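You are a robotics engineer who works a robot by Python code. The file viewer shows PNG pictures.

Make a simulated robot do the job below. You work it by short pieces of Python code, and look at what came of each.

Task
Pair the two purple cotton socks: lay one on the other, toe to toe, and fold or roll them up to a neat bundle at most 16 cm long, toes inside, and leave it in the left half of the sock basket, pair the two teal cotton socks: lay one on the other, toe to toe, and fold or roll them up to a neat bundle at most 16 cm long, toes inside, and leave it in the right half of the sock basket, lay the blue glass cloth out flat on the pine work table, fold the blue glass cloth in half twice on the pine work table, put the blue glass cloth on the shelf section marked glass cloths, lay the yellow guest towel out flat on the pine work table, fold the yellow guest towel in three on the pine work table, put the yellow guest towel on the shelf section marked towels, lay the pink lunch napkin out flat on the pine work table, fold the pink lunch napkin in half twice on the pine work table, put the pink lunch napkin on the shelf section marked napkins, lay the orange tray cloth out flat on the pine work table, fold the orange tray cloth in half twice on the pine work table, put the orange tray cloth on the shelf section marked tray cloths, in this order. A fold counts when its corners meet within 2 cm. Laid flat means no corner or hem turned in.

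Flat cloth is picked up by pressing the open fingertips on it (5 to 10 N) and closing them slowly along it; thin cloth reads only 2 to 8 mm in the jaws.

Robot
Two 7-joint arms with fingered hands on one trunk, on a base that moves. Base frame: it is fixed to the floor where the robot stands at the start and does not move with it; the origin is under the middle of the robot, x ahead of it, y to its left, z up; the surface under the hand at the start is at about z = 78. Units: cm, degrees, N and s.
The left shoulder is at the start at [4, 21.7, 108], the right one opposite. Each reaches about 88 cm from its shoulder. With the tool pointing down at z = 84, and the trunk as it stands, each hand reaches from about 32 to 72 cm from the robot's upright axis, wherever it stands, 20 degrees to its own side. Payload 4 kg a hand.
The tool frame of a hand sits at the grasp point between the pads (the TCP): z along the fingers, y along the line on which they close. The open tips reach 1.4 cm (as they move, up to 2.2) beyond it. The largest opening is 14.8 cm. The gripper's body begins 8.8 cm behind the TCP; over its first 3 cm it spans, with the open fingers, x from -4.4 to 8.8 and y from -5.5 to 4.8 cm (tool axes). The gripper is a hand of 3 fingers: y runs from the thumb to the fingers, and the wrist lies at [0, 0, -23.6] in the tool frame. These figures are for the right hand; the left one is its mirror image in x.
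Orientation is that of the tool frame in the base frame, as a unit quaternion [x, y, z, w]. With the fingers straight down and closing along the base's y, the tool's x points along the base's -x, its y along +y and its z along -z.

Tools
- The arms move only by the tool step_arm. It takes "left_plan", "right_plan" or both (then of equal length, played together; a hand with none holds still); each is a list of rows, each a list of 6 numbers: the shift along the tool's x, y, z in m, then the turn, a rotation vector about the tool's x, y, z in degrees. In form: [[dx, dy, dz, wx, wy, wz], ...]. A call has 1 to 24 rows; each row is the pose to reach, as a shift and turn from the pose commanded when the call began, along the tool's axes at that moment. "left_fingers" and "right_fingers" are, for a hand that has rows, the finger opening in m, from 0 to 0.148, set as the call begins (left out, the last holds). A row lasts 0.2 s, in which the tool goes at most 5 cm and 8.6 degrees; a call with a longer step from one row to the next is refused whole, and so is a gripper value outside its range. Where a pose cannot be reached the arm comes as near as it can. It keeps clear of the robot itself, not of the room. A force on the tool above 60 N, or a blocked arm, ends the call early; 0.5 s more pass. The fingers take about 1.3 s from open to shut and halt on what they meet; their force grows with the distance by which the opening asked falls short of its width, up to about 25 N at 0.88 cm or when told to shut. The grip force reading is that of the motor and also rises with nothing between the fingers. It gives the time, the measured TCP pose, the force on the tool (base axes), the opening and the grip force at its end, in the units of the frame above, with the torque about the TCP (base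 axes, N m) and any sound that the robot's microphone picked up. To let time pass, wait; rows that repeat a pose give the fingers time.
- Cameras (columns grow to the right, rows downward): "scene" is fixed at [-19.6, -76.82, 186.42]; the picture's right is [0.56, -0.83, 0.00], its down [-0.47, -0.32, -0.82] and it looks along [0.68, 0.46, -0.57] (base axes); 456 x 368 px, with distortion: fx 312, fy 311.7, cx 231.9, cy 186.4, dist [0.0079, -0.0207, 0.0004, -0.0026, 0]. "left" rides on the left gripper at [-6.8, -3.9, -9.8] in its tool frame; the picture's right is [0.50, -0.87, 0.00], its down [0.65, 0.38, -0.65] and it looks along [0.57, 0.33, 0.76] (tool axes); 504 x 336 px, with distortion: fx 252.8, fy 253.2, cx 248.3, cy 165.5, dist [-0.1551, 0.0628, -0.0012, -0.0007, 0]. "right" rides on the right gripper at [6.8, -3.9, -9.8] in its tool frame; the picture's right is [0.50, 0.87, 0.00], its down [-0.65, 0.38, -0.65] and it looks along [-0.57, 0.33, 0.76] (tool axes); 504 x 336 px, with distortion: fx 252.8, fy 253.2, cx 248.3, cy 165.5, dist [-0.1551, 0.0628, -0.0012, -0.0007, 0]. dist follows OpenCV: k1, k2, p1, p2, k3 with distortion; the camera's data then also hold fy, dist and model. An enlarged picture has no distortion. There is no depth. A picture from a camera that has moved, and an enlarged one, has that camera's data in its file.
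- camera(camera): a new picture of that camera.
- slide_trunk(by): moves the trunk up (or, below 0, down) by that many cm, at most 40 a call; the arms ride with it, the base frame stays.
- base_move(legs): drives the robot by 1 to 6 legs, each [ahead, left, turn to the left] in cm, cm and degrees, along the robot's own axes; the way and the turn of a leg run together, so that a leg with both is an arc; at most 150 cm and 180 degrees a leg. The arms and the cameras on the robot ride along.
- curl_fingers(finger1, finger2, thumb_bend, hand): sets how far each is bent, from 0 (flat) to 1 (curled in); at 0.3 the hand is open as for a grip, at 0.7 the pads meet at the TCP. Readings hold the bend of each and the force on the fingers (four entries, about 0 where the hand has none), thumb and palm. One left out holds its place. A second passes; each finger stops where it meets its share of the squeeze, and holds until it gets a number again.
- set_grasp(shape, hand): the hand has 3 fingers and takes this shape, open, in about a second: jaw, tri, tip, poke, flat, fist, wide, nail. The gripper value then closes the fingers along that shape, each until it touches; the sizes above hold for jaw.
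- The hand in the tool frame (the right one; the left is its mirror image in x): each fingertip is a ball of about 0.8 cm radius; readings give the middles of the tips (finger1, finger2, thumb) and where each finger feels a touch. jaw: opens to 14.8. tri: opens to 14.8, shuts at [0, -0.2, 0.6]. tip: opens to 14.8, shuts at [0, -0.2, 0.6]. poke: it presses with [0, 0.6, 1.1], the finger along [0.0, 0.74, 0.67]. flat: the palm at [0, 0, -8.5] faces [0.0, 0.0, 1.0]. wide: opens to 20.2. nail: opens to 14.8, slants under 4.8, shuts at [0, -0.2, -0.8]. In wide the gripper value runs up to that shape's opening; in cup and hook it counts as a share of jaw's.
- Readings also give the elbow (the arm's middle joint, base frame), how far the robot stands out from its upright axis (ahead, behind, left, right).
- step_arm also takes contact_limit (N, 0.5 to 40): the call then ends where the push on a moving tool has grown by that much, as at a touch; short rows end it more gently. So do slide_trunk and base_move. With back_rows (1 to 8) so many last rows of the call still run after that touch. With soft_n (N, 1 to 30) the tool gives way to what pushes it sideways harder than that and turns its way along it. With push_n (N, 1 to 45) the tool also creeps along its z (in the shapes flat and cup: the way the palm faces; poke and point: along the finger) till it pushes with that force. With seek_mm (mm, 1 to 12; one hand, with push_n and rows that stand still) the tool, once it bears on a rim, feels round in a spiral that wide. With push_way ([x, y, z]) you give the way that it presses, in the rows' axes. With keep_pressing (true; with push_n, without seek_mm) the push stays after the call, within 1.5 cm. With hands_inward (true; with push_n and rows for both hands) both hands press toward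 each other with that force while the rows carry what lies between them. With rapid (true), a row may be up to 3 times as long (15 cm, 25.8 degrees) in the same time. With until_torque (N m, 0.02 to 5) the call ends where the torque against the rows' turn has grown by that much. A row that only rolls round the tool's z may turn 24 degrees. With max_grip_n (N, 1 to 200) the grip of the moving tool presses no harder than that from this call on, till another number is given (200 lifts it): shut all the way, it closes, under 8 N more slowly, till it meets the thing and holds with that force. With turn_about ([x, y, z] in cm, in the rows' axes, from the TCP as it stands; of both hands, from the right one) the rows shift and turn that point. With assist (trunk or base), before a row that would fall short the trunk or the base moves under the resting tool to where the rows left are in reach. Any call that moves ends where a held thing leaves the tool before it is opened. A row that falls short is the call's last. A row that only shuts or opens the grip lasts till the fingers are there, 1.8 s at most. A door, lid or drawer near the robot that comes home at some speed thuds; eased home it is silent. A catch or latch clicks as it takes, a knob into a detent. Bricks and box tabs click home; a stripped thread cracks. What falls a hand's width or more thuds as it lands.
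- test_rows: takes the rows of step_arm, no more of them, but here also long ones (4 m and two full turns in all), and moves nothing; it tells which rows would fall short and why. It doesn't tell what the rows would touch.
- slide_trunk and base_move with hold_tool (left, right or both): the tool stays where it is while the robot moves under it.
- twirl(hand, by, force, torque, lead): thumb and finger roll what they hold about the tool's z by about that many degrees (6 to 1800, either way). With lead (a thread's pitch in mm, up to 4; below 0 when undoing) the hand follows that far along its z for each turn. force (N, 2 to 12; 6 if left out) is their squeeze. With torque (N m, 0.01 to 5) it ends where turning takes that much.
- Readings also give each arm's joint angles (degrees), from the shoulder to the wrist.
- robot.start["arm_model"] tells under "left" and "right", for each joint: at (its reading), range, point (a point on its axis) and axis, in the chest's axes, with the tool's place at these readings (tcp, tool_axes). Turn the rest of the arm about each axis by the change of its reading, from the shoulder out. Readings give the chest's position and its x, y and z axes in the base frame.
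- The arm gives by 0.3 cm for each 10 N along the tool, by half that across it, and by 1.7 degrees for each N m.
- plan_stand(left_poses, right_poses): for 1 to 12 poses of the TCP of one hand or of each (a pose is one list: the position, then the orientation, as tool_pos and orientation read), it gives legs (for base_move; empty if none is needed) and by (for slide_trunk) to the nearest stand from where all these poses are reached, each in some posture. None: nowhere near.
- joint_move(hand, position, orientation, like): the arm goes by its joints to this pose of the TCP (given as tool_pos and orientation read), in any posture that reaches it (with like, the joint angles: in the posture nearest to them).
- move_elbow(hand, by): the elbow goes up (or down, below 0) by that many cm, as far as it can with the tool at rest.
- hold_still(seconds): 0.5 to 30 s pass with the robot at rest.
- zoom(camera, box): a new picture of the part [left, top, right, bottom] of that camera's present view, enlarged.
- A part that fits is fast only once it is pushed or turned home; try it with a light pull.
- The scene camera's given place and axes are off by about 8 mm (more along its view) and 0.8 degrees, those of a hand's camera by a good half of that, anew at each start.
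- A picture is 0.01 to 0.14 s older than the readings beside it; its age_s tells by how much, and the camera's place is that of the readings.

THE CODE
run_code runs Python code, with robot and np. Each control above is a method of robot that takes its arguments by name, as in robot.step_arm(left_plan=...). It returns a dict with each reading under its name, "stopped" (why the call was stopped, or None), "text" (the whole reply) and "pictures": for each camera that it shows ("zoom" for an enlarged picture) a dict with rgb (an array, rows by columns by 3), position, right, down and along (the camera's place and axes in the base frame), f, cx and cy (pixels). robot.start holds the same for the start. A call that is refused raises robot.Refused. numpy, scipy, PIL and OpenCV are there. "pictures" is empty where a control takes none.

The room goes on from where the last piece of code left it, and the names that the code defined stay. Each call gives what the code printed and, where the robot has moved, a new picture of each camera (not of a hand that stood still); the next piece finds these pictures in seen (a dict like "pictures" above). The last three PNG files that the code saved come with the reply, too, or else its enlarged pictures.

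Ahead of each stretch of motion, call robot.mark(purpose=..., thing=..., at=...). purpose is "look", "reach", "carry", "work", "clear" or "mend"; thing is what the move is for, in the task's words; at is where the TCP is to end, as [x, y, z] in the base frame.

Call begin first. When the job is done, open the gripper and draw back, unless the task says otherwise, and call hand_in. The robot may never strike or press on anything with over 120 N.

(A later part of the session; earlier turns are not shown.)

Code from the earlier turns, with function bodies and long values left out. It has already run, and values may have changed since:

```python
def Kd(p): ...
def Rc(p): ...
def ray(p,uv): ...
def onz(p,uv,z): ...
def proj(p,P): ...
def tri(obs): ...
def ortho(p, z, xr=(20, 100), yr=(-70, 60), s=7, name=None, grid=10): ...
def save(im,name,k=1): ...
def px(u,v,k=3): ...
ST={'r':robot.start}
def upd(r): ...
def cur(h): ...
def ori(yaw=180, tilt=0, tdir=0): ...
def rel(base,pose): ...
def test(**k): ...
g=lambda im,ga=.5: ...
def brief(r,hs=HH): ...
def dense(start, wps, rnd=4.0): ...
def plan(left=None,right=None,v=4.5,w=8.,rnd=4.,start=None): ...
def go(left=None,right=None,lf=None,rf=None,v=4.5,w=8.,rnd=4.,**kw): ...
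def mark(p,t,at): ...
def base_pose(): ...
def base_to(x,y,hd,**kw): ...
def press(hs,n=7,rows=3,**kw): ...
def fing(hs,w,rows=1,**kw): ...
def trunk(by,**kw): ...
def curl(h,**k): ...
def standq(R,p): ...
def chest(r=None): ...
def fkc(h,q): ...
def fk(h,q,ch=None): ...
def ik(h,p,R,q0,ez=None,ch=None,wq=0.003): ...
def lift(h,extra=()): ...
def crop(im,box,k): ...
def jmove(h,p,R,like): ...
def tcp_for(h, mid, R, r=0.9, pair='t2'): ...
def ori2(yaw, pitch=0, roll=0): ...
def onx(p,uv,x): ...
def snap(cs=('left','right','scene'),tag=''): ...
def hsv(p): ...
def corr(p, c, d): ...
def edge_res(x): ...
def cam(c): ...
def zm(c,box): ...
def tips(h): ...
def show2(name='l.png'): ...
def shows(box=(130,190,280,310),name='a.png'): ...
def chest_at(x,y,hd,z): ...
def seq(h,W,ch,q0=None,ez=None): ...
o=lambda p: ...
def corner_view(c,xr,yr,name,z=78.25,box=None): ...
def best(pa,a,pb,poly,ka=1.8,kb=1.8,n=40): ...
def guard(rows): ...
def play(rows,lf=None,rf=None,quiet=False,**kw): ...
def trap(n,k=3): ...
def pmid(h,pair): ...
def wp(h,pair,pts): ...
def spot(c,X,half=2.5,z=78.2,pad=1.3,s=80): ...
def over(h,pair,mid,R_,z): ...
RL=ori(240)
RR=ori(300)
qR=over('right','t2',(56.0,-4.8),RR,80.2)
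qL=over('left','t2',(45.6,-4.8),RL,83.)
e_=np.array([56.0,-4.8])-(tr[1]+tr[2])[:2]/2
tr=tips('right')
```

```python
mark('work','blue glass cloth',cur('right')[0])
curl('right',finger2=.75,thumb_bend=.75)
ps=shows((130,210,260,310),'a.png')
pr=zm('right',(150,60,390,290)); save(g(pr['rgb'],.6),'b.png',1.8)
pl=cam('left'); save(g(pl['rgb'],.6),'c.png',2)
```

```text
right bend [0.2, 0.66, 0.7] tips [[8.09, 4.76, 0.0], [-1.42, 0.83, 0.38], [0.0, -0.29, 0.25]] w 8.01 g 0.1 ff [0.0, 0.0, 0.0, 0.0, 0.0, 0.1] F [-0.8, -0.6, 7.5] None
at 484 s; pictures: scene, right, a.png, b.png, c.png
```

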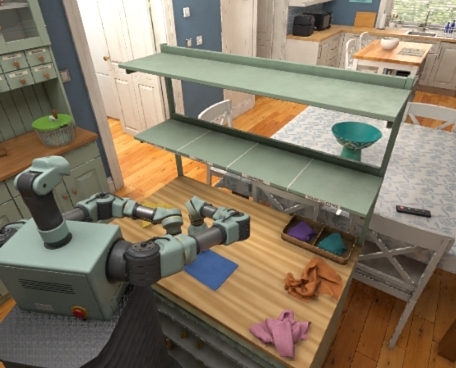

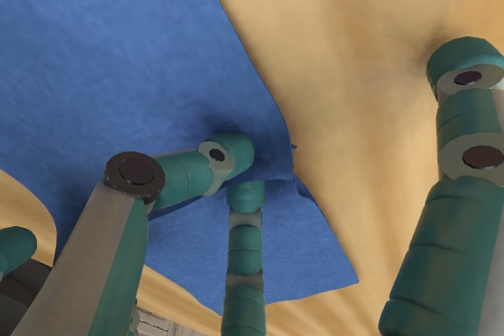

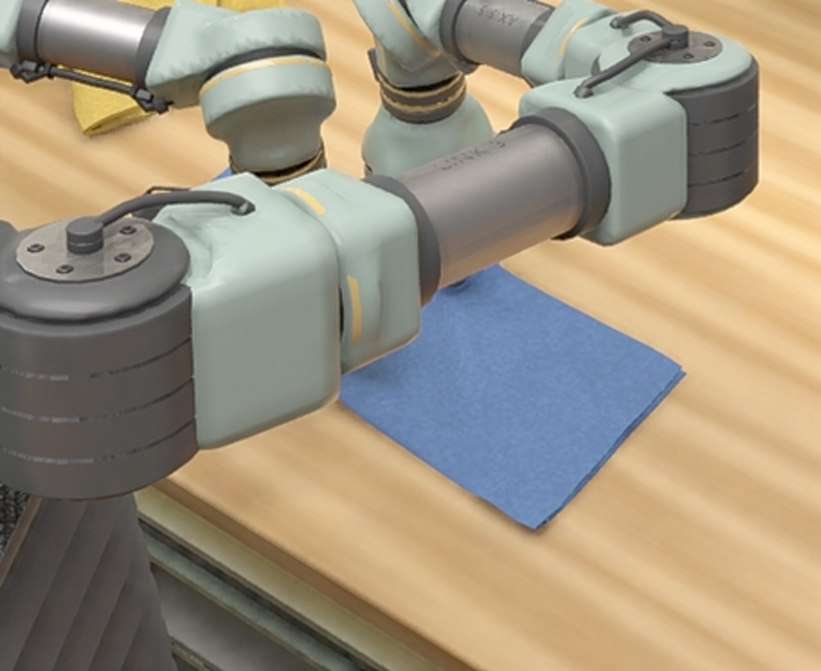

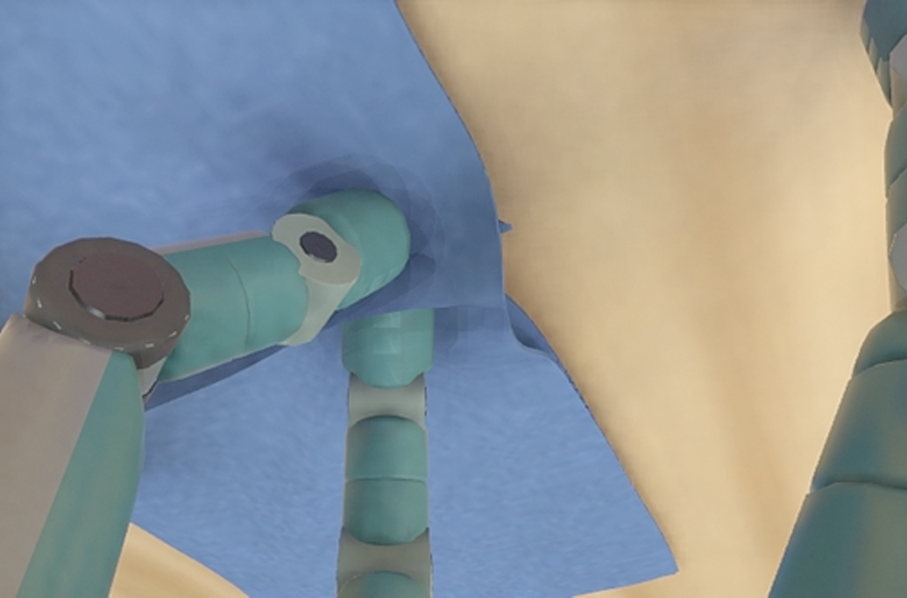

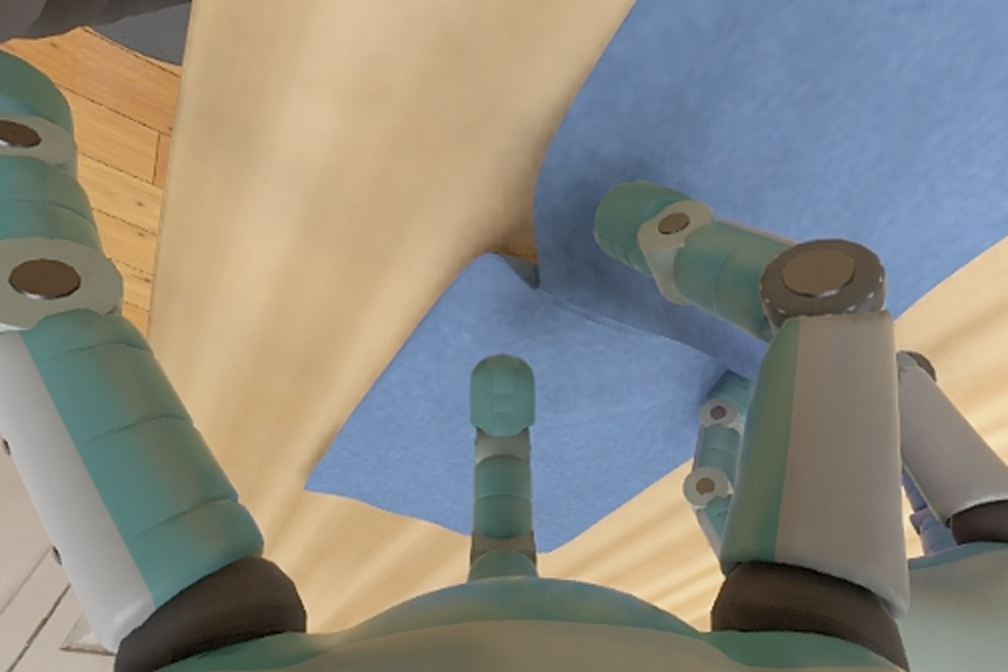

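```python
z=zm('right',(260,120,330,210)); save(g(z['rgb'],.5),'a.png',1.8)
z=zm('left',(225,90,345,190)); save(g(z['rgb'],.5),'b.png',1.8)
im=ortho(pl,78.4,(38,60),(-28,8),22,grid=2)[0]; save(g(im,.7),'c.png')
print(tips('left'),tips('right'))
```

```text
[[32.92 -5.06 84.06]
 [45.55 -8.14 82.54]
 [45.57 -1.98 82.34]] [[67.2  -5.17 79.37]
 [56.99 -6.46 79.03]
 [57.67 -4.79 79.16]]
at 484 s; pictures: a.png, b.png, c.png
```

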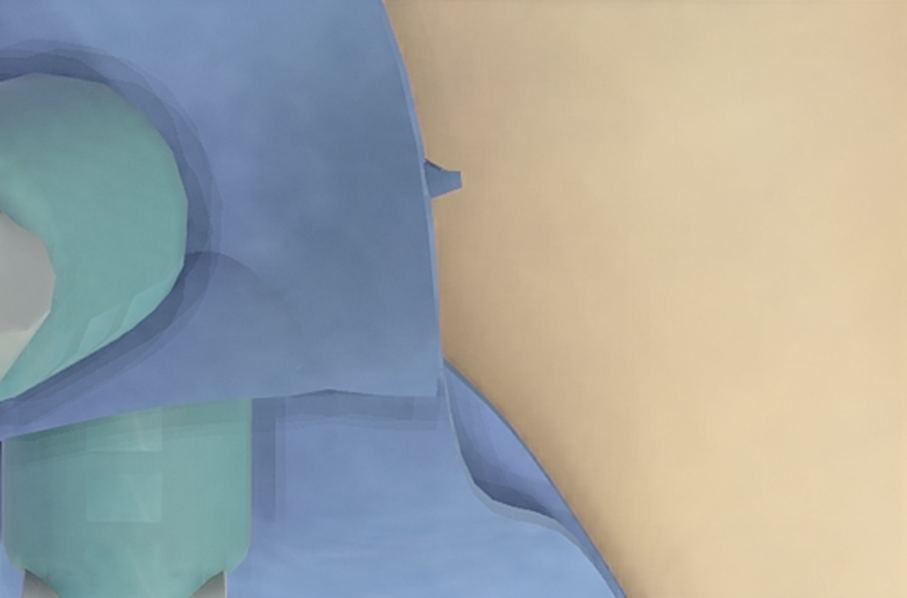

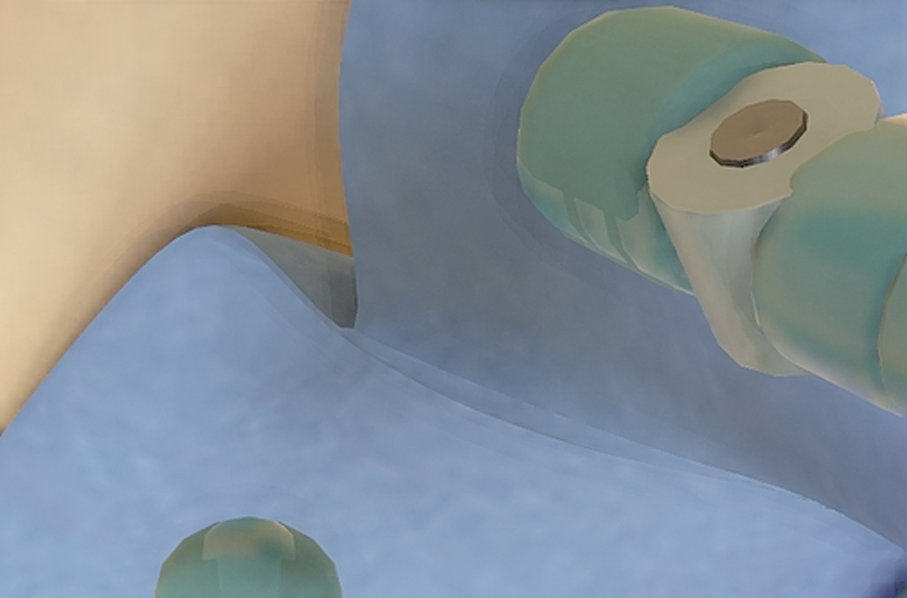

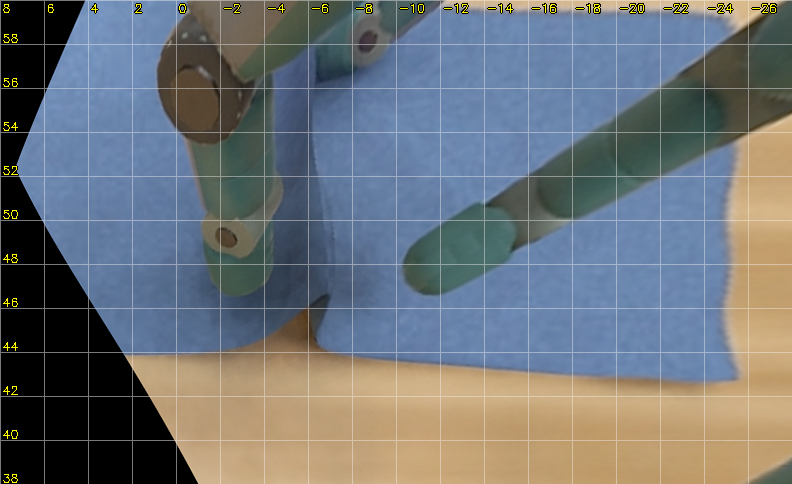

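```python
save(np.hstack([spot('scene',(59,-26),z=78.3),spot('scene',(43.5,-25),z=78.3)]),'a.png')
pl=zm('left',(225,90,345,190)); pr=zm('right',(0,150,170,300))
save(g(pr['rgb'],.5),'b.png',1.8)
ps=zm('scene',(135,215,195,265)); save(g(ps['rgb'],.6),'c.png',1.8)
for X in [(43.5,15,78.3),(60.2,15.3,78.3),(44,-5,78.3)]: print(proj(ps,np.array([X]))*1.8)
```

```text
[[172.38 471.93]]
[[492.03 191.88]]
[[615.01 704.14]]
at 484 s; pictures: a.png, b.png, c.png
```

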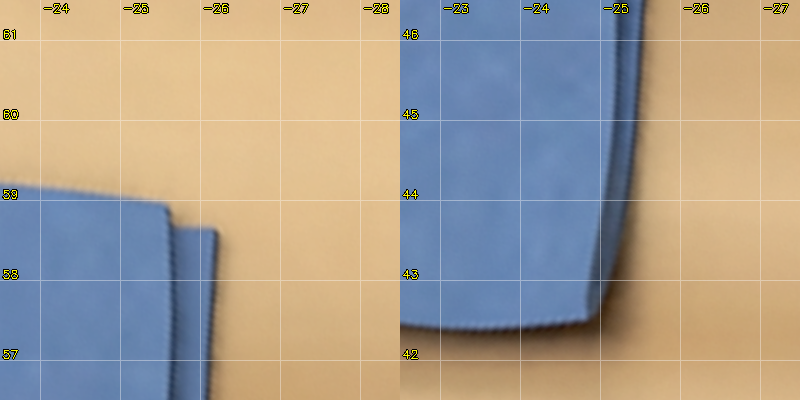

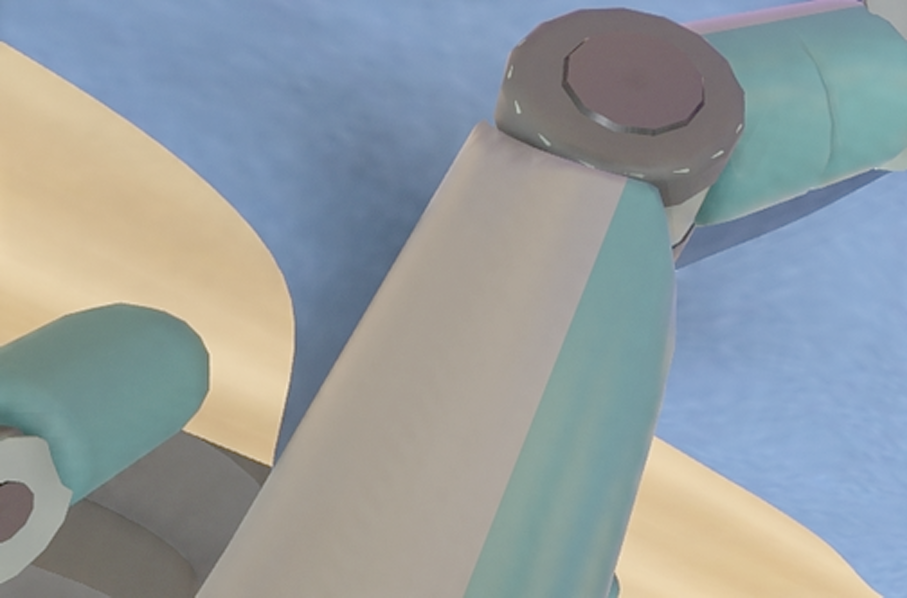

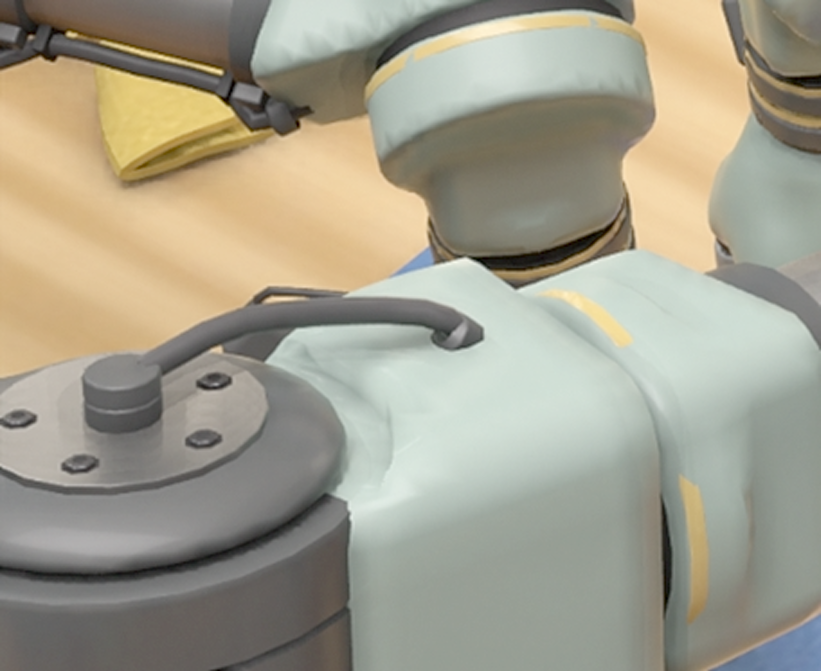

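```python
print(onz(ps,px(395,273,1.8),78.3),onz(ps,px(428,249,1.8),78.3))
pl2=cam('left')
apx=[(535,287),(560,305),(620,328),(700,350)]
for a_ in apx: print([onz(pl2,px(*a_,2),z_)[0].round(2) for z_ in (80.5,81.2,82)])
# ridge crest in the right camera
pr2=cam('right')
for a_ in [(160,208),(200,197)]: print('R',[onz(pr2,a_,z_)[0].round(2) for z_ in (80.5,81.2,82)])
```

```text
[[55.02 15.36 78.3 ]] [[56.61 15.21 78.3 ]]
[array([45.62, -5.67, 80.5 ]), array([45.32, -5.25, 81.2 ]), array([44.96, -4.78, 82.  ])]
[array([46.72, -5.87, 80.5 ]), array([46.35, -5.45, 81.2 ]), array([45.93, -4.96, 82.  ])]
[array([49.07, -5.67, 80.5 ]), array([48.57, -5.25, 81.2 ]), array([48.01, -4.78, 82.  ])]
[array([52.29, -5.02, 80.5 ]), array([51.62, -4.64, 81.2 ]), array([50.86, -4.21, 82.  ])]
R [array([52.52, -5.02, 80.5 ]), array([53.27, -4.49, 81.2 ]), array([54.13, -3.88, 82.  ])]
R [array([54.92, -5.39, 80.5 ]), array([55.47, -4.83, 81.2 ]), array([56.1 , -4.18, 82.  ])]
at 484 s; pictures: none, as the robot has not moved
```

```python
RL=ori(240)
qL=over('left','t2',(48.1,-5.2),RL,80.0)
mark('reach','blue glass cloth',qL)
play({'left':[(qL+[-1,0,2],RL),(qL+[0,0,.8],RL),(qL,RL)]})
print(tips('left'))
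mark('work','blue glass cloth',qL)
curl('left',finger2=.75,thumb_bend=.75)
print(tips('left'))
pl=zm('left',(130,50,400,290)); save(g(pl['rgb'],.6),'b.png',1.8)
pr=cam('right'); save(g(pr['rgb'],.6),'c.png',2)
```

```text
L p [46.33, -5.12, 79.95] F [-0.4, 0.2, 0.5] w 11.59 g 0.1 q [72, -16, -98, 71, -136, 98, 95] el [32, 18, 109]
[[35.5  -5.24 80.97]
 [48.16 -8.2  79.42]
 [48.12 -2.04 79.27]]
left bend [0.06, 0.66, 0.71] tips [[-9.34, 5.48, -1.01], [1.35, 0.91, 0.58], [0.01, -0.39, 0.31]] w 9.69 g 0.2 ff [0.0, 0.1, 0.0, 0.1, 0.1, 0.0] F [0.7, 0.0, 0.2] None
[[35.51 -5.24 80.95]
 [47.06 -6.57 79.37]
 [46.54 -4.77 79.65]]
at 487 s; pictures: scene, left, b.png, c.png
```

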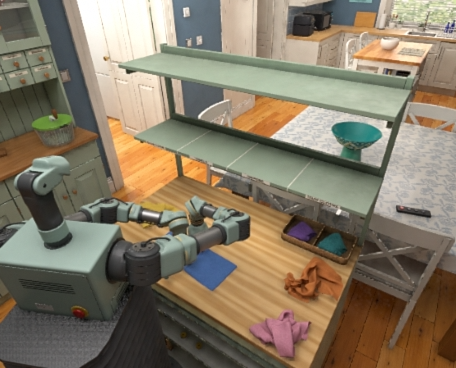

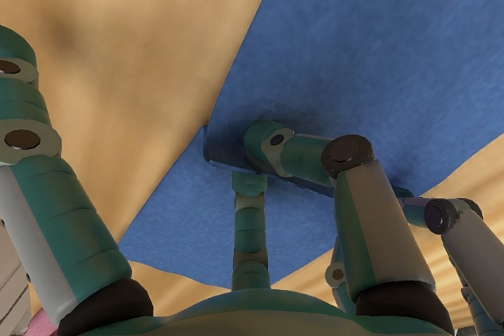

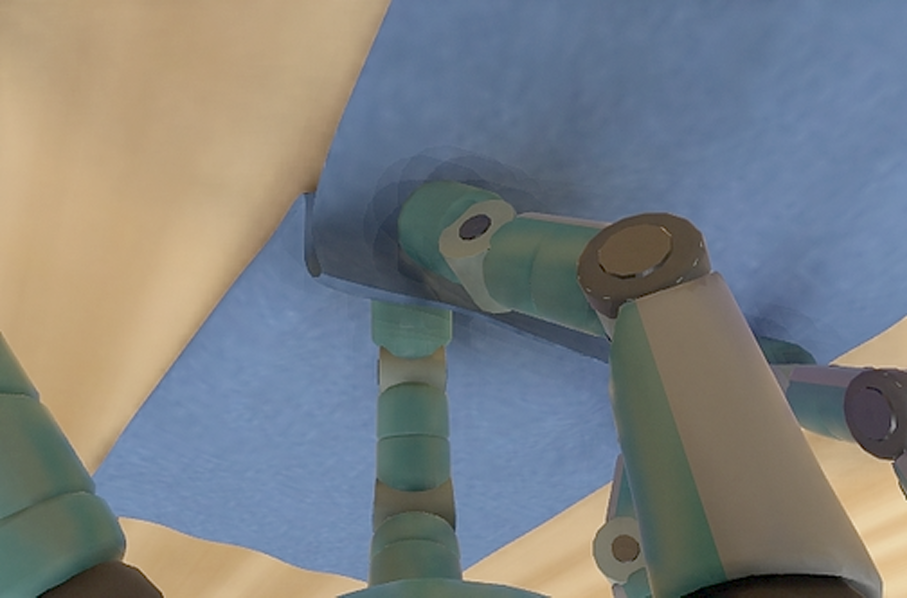

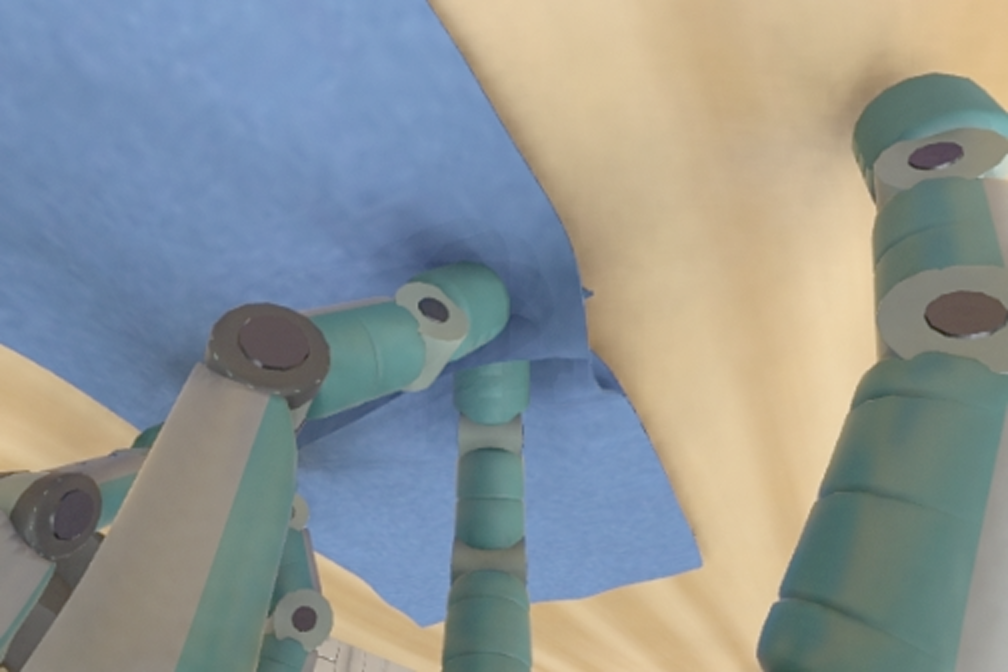

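```python
pL,RL=cur('left'); pR,RR=cur('right'); print(pL,pR)
aL=lift('left')['left']; aR=lift('right')['right']
aL=[(p_+[0,0,-.15],R_) for p_,R_ in aL]
eL=np.array([pL[0]-.8,-5.5,102.8]); eR=np.array([pR[0]-1.0,-5.5,102.6])
b=plan(left=[(eL,ori(240))],right=[(eR,ori(300))],start={'left':aL[-1],'right':aR[-1]},v=2.6)
rows={'left':aL+b['left'],'right':aR+b['right']}
r=test(left=rows['left'],right=rows['right'])
if 'every row is in reach' in r['text']:
    mark('work','blue glass cloth',eR)
    play(rows)
    ps=shows((130,190,260,310),'a.png')
    pl=cam('left'); save(g(pl['rgb'],.6),'b.png',2)
    pr=cam('right'); save(g(pr['rgb'],.6),'c.png',2)
```

```text
[46.34 -5.11 79.96] [57.83 -4.83 79.52]
every row is in reach
left fingertips at the last pose, as now bent (base frame): [[34.7, -5.3, 103.8], [46.2, -6.8, 102.2], [45.7, -5.0, 102.5]]
right fingertips at the last pose, as now bent (base frame): [[66.1, -5.6, 102.3], [56.0, -7.0, 101.7], [56.5, -5.3, 102.0]]
L p [45.56, -5.51, 102.69] F [-0.3, 0.0, -0.2] w 9.64 g 0.0 q [96, -16, -84, 80, -124, 117, 91] el [33, 20, 124]
R p [56.55, -5.57, 102.09] F [-0.8, 0.7, 0.0] w 8.0 g 0.0 q [99, 46, -92, 104, -120, 113, -74] el [50, -33, 124]
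at 491 s; pictures: scene, right, left, a.png, b.png, c.png
```

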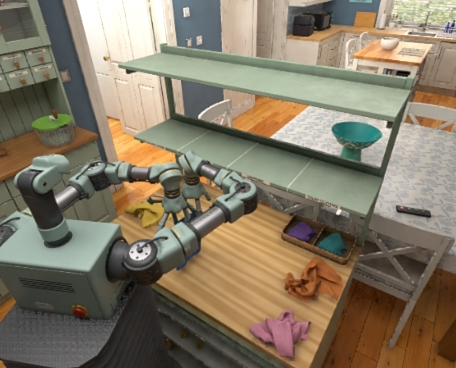

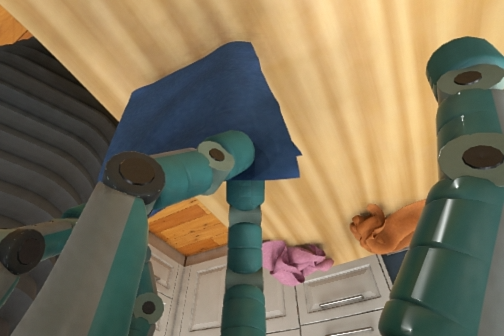

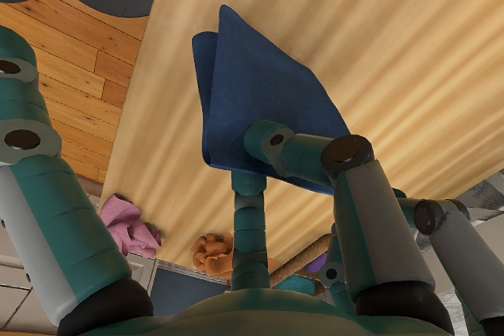

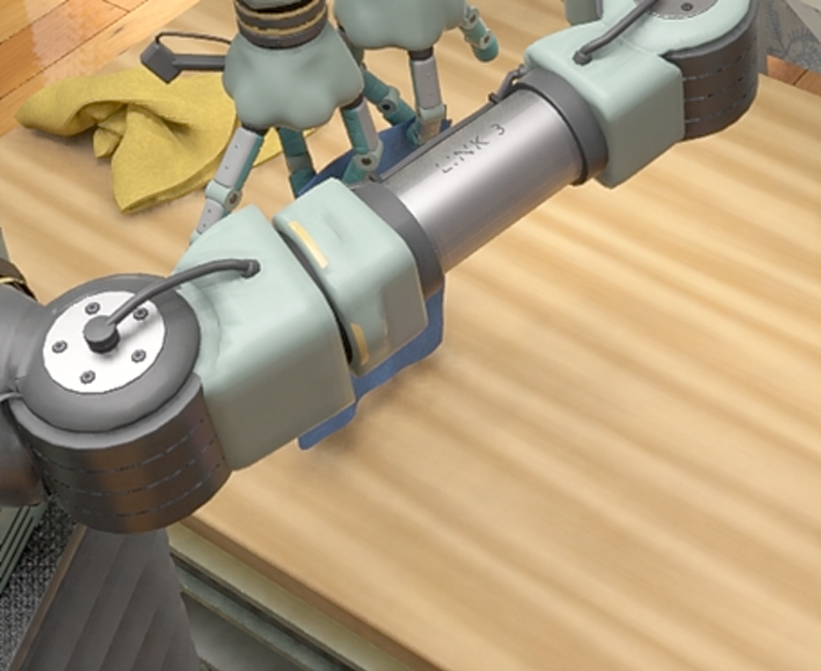

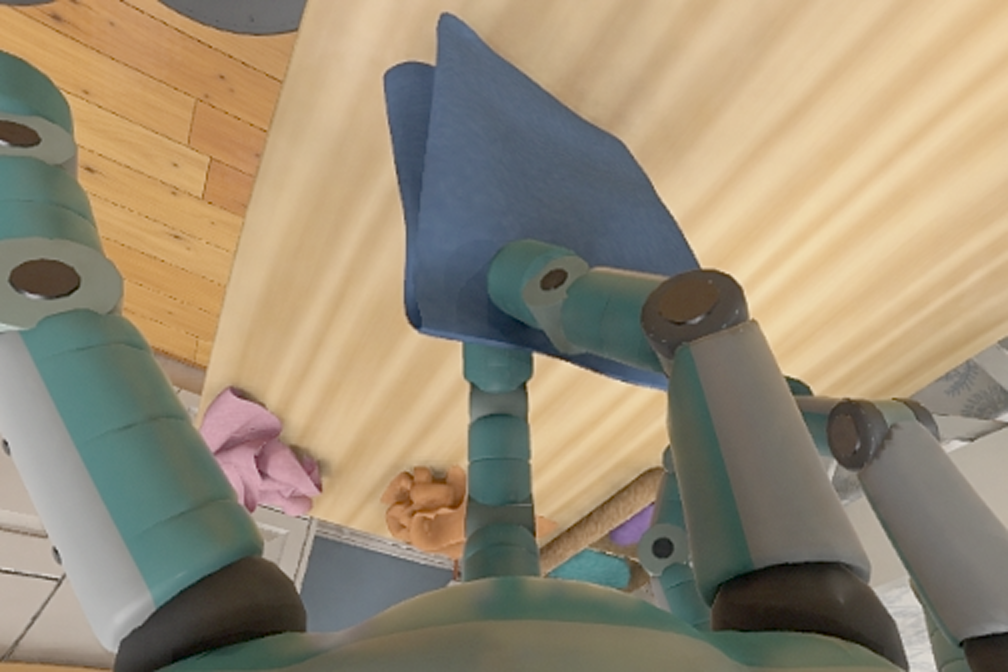

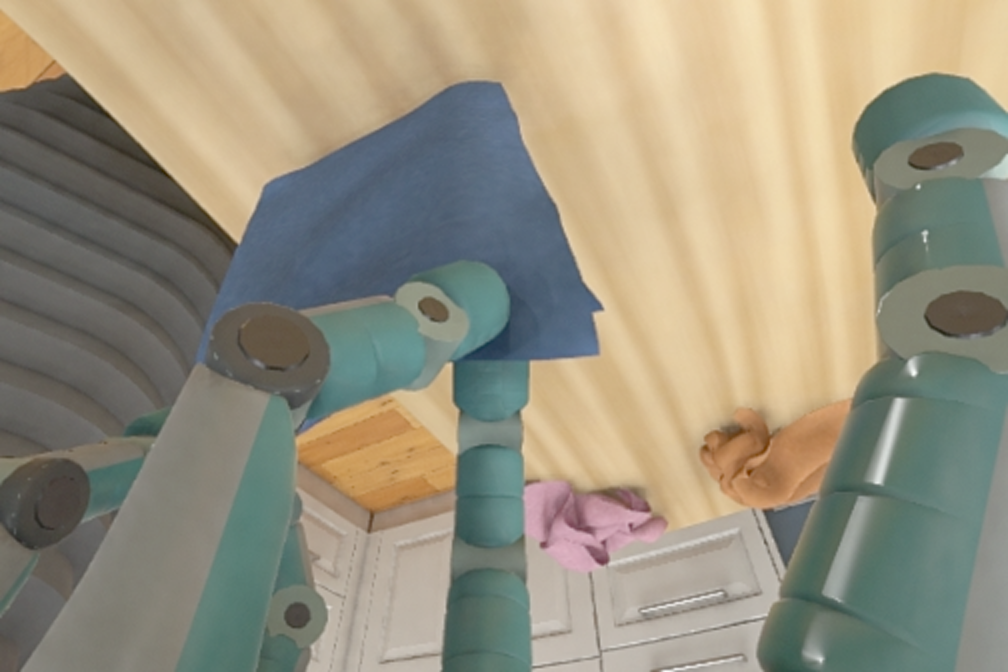

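```python
xL=(tips('left')[1]+tips('left')[2])[0]/2; xR=xL+10.45; print(xL,(tips('right')[1]+tips('right')[2])[0]/2)
for rl in (-18,-12,-7):
    path=[(-4.,98.,.1),(2.,91.,.4),(10.5,83.8,.8),(17.3,80.6,1)]
    WL=wp('left','t2',[((xL,y_,z_+.2),ori2(240,0,rl*a_)) for y_,z_,a_ in path])
    WR=wp('right','t2',[((xR,y_,z_),ori2(300,0,rl*a_)) for y_,z_,a_ in path])
    r=test(left=WL,right=WR)
    if 'every row is in reach' in r['text']: break
print(rl)
if 'every row is in reach' in r['text']:
    mark('work','blue glass cloth',WR[-1][0])
    go(left=WL,right=WR,v=2.2,rnd=3)
    ps=shows((120,200,230,300),'a.png')
    print(tips('left'),tips('right'))
    pl=cam('left'); save(g(pl['rgb'],.6),'b.png',2)
    pr=cam('right'); save(g(pr['rgb'],.6),'c.png',2)
```

```text
46.00026086148441 56.12629696154019
right hand would fall short: row 4 (row 4: the arm is stretched; short by 1.0 cm and 0.0 degrees; no clear posture reaches the last pose from here; it does with the base 10.0 cm ahead and 0.0 to the left and the trunk moved by -30.0; it does with the tool turned by [29.0, -7.0, 3.0] degrees about the base axes; with assist the robot looks for a place from which the rows are in reach)
left fingertips at the last pose, as now bent (base frame): [[34.6, 18.2, 81.9], [46.1, 16.4, 81.0], [45.7, 18.1, 80.6]]
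right fingertips at the last pose, as now bent (base frame): [[66.5, 17.8, 81.0], [56.5, 16.5, 80.8], [57.0, 18.0, 80.5]]
every row is in reach
left fingertips at the last pose, as now bent (base frame): [[34.6, 18.1, 82.0], [46.1, 16.4, 80.9], [45.7, 18.2, 80.7]]
right fingertips at the last pose, as now bent (base frame): [[66.5, 17.8, 81.0], [56.5, 16.4, 80.7], [57.0, 18.0, 80.6]]
-12
L p [45.36, 17.97, 80.95] F [2.8, -0.3, -0.9] w 9.64 g 0.1 q [70, 20, -88, 88, -127, 92, 74] el [23, 39, 108]
R p [57.07, 18.16, 81.06] F [-2.6, 0.1, 0.6] w 8.0 g 0.1 q [78, -7, -101, 34, -126, 104, -83] el [43, -1, 112]
[[34.53 18.15 81.94]
 [46.05 16.44 80.65]
 [45.56 18.23 80.58]] [[66.46 18.02 81.11]
 [56.39 16.8  80.87]
 [56.9  18.35 80.76]]
at 495 s; pictures: scene, right, left, a.png, b.png, c.png
```

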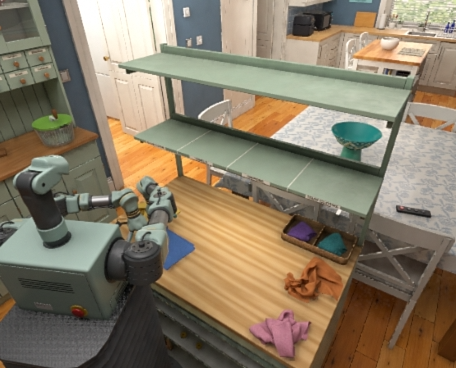

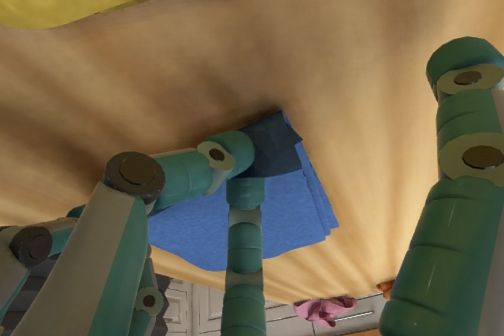

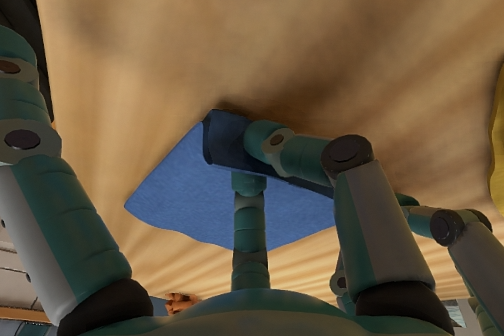

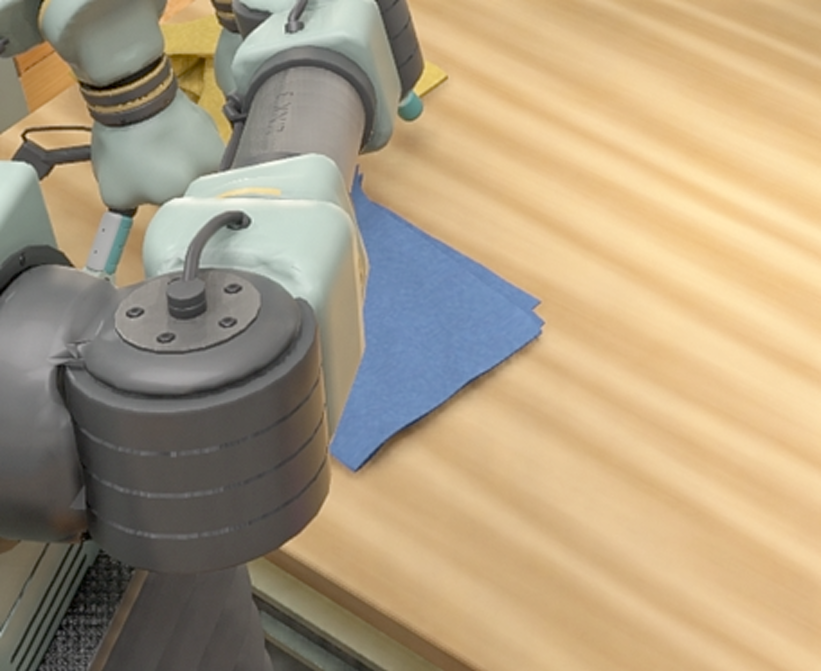

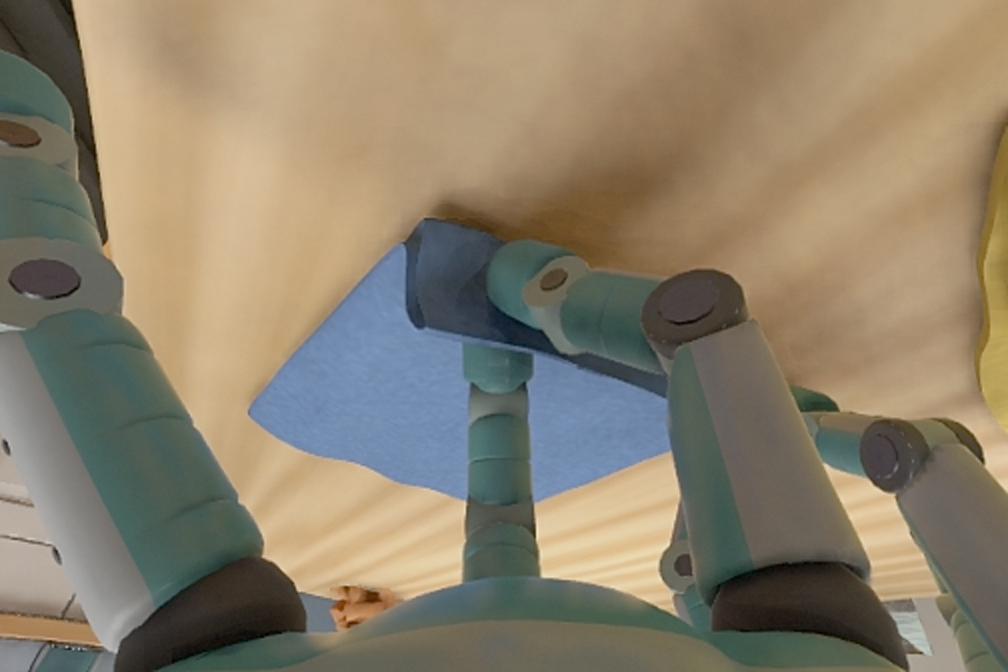

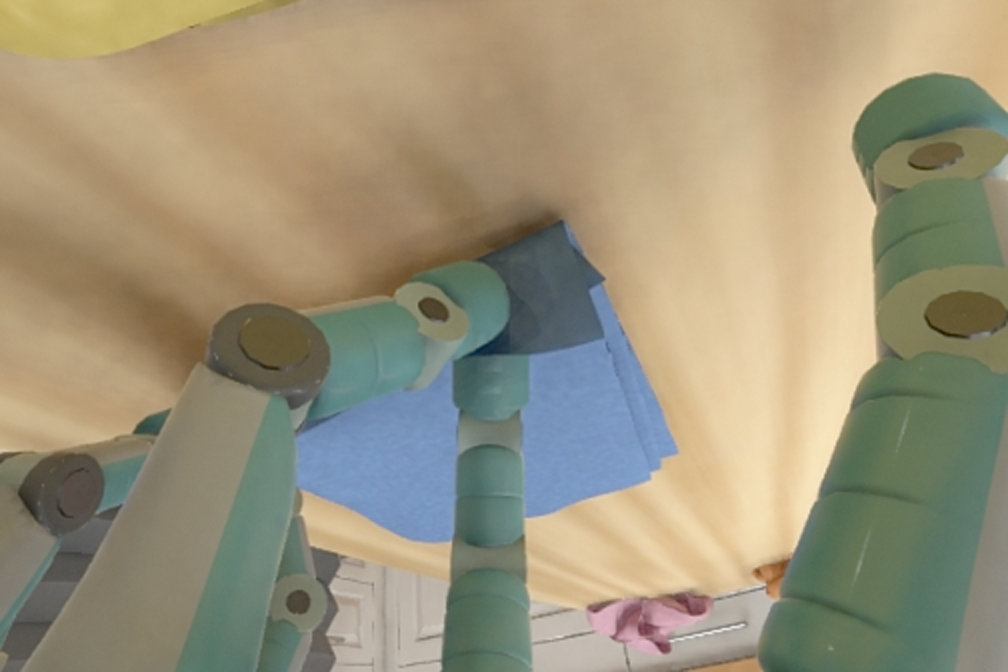

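```python
ps=zm('scene',(178,236,206,258)); save(g(ps['rgb'],.6),'a.png',1.8)
pr=zm('right',(305,205,355,250)); save(g(pr['rgb'],.55),'b.png',1.8)
save(np.hstack([spot('scene',(59,-3),z=78.5,half=3,s=66),spot('scene',(43,-3),z=78.6,half=3,s=66)]),'c.png')
```

```text
at 495 s; pictures: a.png, b.png, c.png
```

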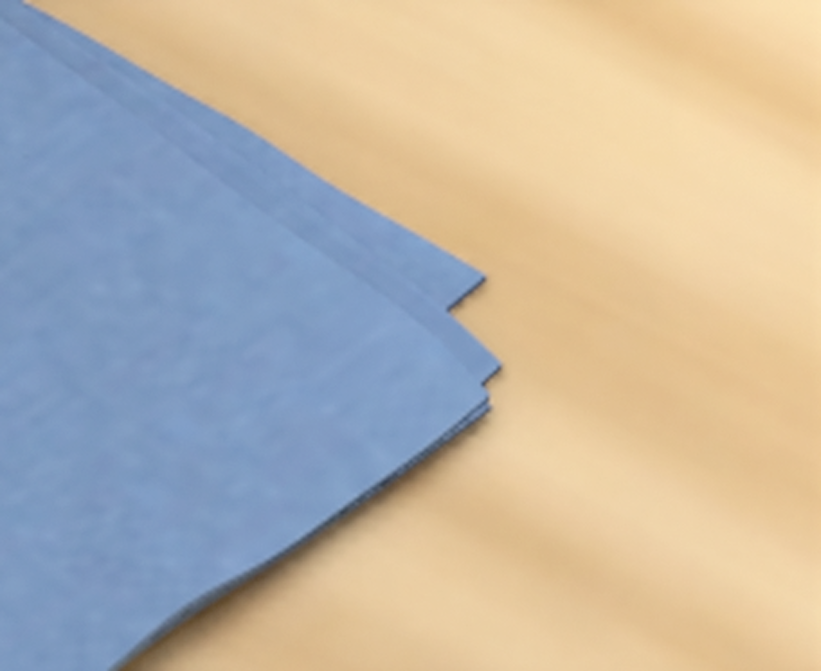

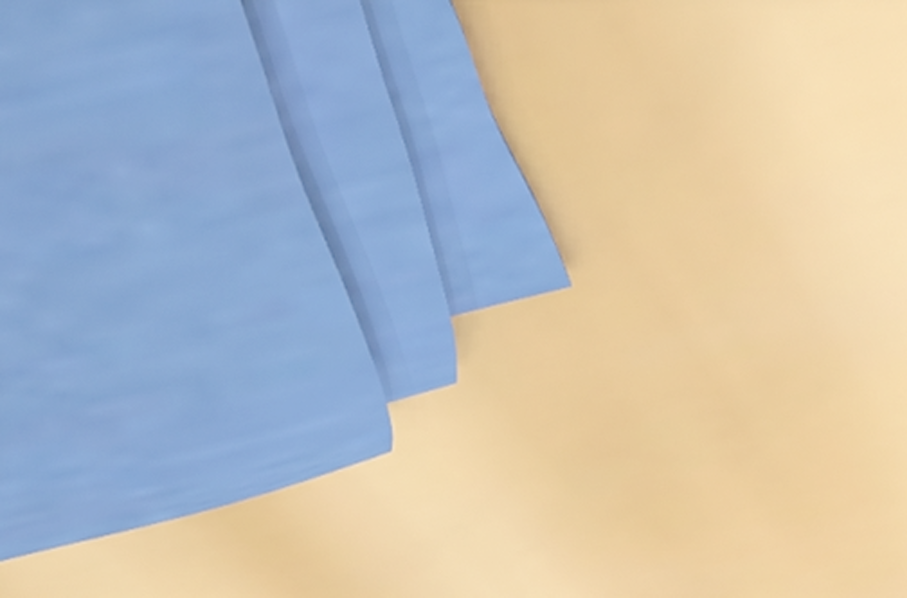

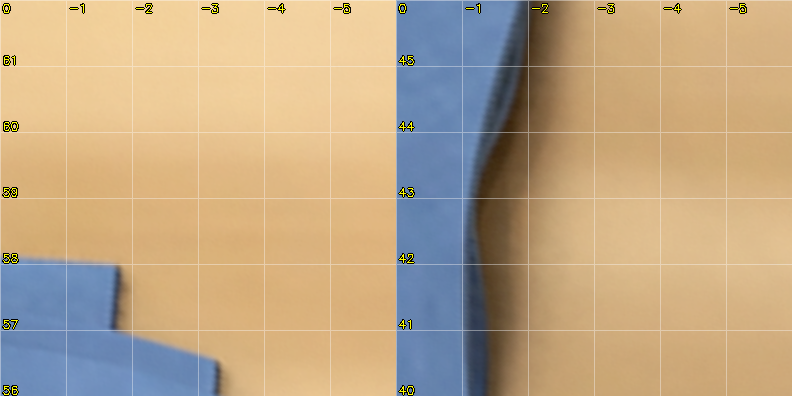

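```python
for a_,b_ in [((485,279),(571,287)),((501,368),(457,382)),((488,397),(392,452)),((490,408),(392,452))]:
    print(tri([(ps,px(*a_,1.8)),(pr,px(*b_,1.8))]))
pr2=cam('right'); pl2=cam('left')
for nm,uv in [('crest',(600,340)),('kink',(565,220)),('inner crest',(605,279)),('mid',(578,250))]:
    print(nm,[onx(pr2,px(*uv,2),x_)[0].round(2) for x_ in (58.8,59.3,59.8)])
print('left kink',onz(pl2,px(425,220,2),78.4),'crease corner',onz(pl2,px(250,410,2),79), 'crest',[onx(pl2,px(420,328,2),x_)[0].round(2) for x_ in (43,43.5,44)])
z=zm('right',(235,95,325,205)); save(g(z['rgb'],.45),'a.png',1.8)
z=zm('left',(175,95,275,185)); save(g(z['rgb'],.45),'b.png',1.8)
z=zm('scene',(160,215,196,245)); save(g(z['rgb'],.6),'c.png',1.8)
```

```text
(array([58.18, -1.59, 78.17]), [0.04669004600070796, 0.046690046000718195])
(array([56.77, -3.08, 78.12]), [0.05437265160356077, 0.054372651603551675])
(array([55.94, -3.51, 78.41]), [0.05212706704571976, 0.05212706704571067])
(array([55.87, -3.65, 78.34]), [0.10165652798070915, 0.10165652798071391])
crest [array([58.8 , 15.15, 80.95]), array([59.3 , 17.9 , 82.95]), array([59.8 , 20.65, 84.94])]
kink [array([58.8 , 14.67, 75.27]), array([59.3 , 17.54, 78.68]), array([59.8 , 20.41, 82.08])]
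inner crest [array([58.8 ,  9.62, 74.02]), array([59.3 , 13.74, 77.74]), array([59.8 , 17.87, 81.45])]
mid [array([58.8 , 14.05, 76.27]), array([59.3 , 17.07, 79.43]), array([59.8 , 20.1 , 82.58])]
left kink [[43.18 17.25 78.4 ]] crease corner [[40.12  1.52 79.  ]] crest [array([43.  , 20.67, 84.7 ]), array([43.5 , 18.61, 83.13]), array([44.  , 16.55, 81.56])]
at 495 s; pictures: a.png, b.png, c.png
```

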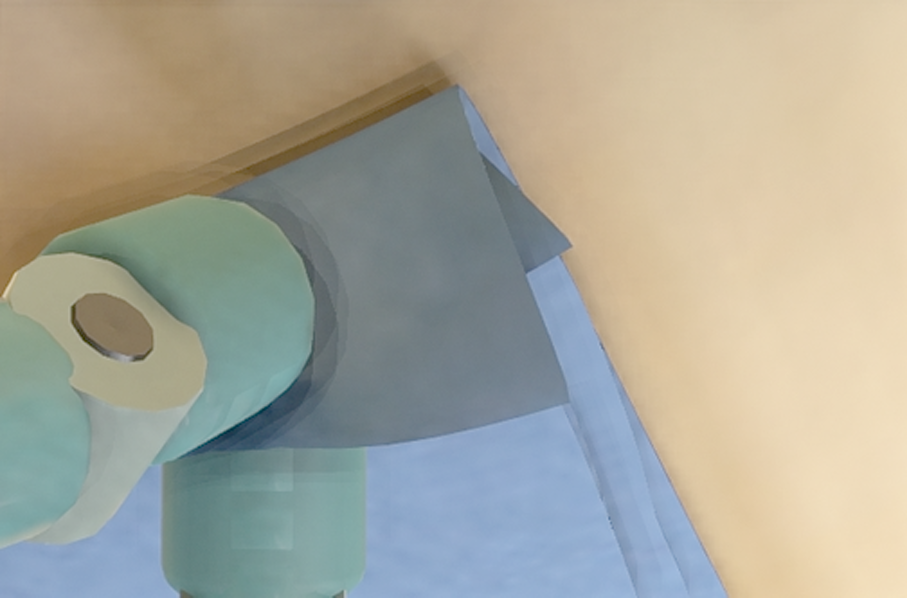

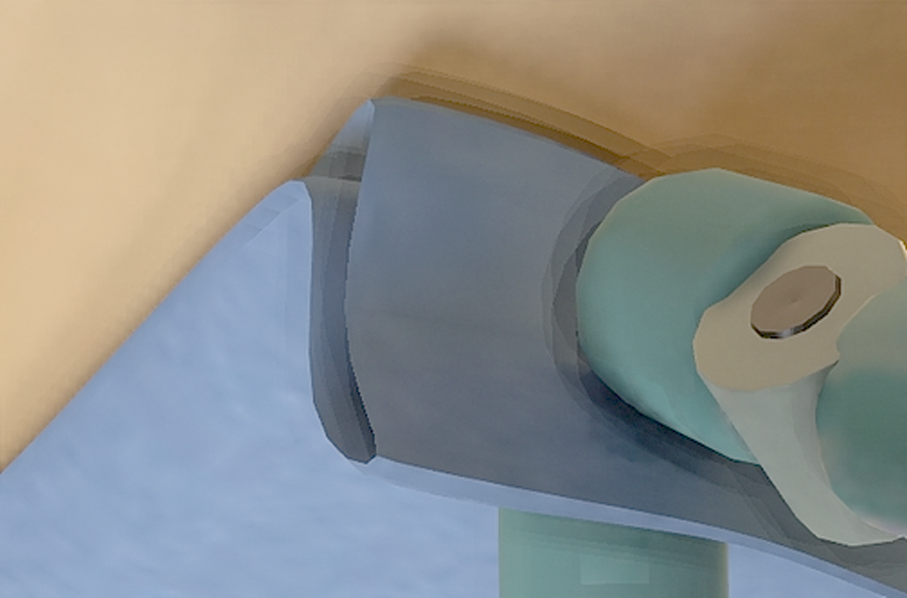

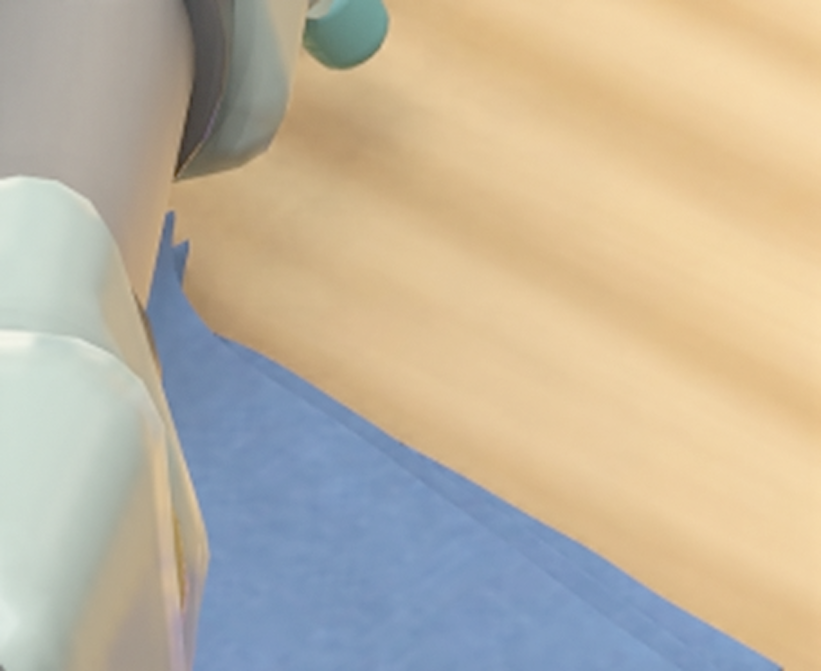

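```python
path=[(14,86,.7),(8,95,.3),(4,102.6,0)]
xL=46.0; xR=56.15
WL=wp('left','t2',[((xL,y_,z_+.2),ori2(240,0,-12*a_)) for y_,z_,a_ in path])
WR=wp('right','t2',[((xR,y_,z_),ori2(300,0,-12*a_)) for y_,z_,a_ in path])
r=test(left=WL,right=WR)
if 'every row is in reach' in r['text']:
    mark('mend','blue glass cloth',WR[-1][0])
    go(left=WL,right=WR,v=3,rnd=3)
    print(tips('left'),tips('right'))
```

```text
every row is in reach
left fingertips at the last pose, as now bent (base frame): [[34.9, 4.5, 104.4], [46.4, 3.1, 102.8], [45.9, 4.9, 103.1]]
right fingertips at the last pose, as now bent (base frame): [[66.1, 4.2, 102.9], [56.1, 2.9, 102.3], [56.5, 4.4, 102.5]]
L p [45.83, 4.4, 103.4] F [0.3, 0.5, 0.4] w 9.64 g 0.1 q [98, -2, -86, 88, -121, 116, 87] el [31, 28, 125]
R p [56.72, 4.03, 102.84] F [-0.7, 0.2, 0.2] w 8.0 g 0.0 q [99, 31, -91, 92, -120, 114, -72] el [52, -23, 125]
[[ 35.     4.26 104.42]
 [ 46.5    3.03 102.88]
 [ 46.03   4.73 103.09]] [[ 66.11   4.   102.83]
 [ 56.05   2.74 102.37]
 [ 56.54   4.27 102.59]]
at 498 s; pictures: scene, right, left
```

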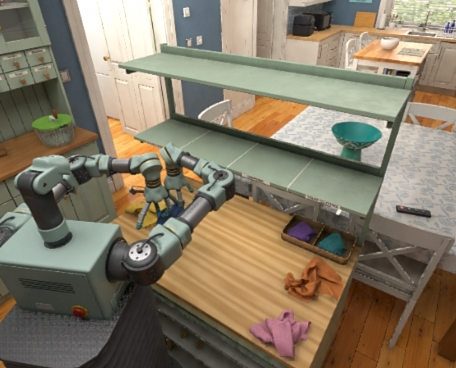

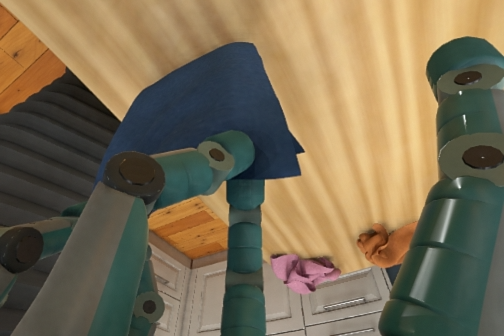

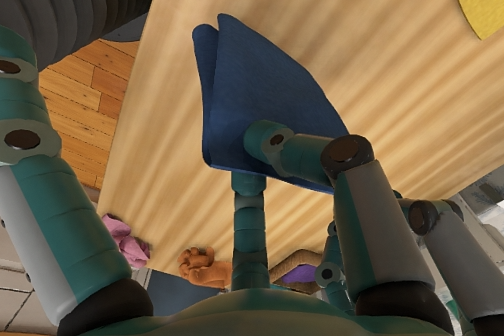

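```python
ps=shows((130,190,230,290),'a.png')
pl=zm('left',(150,0,370,200)); save(g(pl['rgb'],.5),'b.png',1.8)
pr=zm('right',(110,10,330,200)); save(g(pr['rgb'],.5),'c.png',1.8)
```

```text
at 501 s; pictures: a.png, b.png, c.png
```

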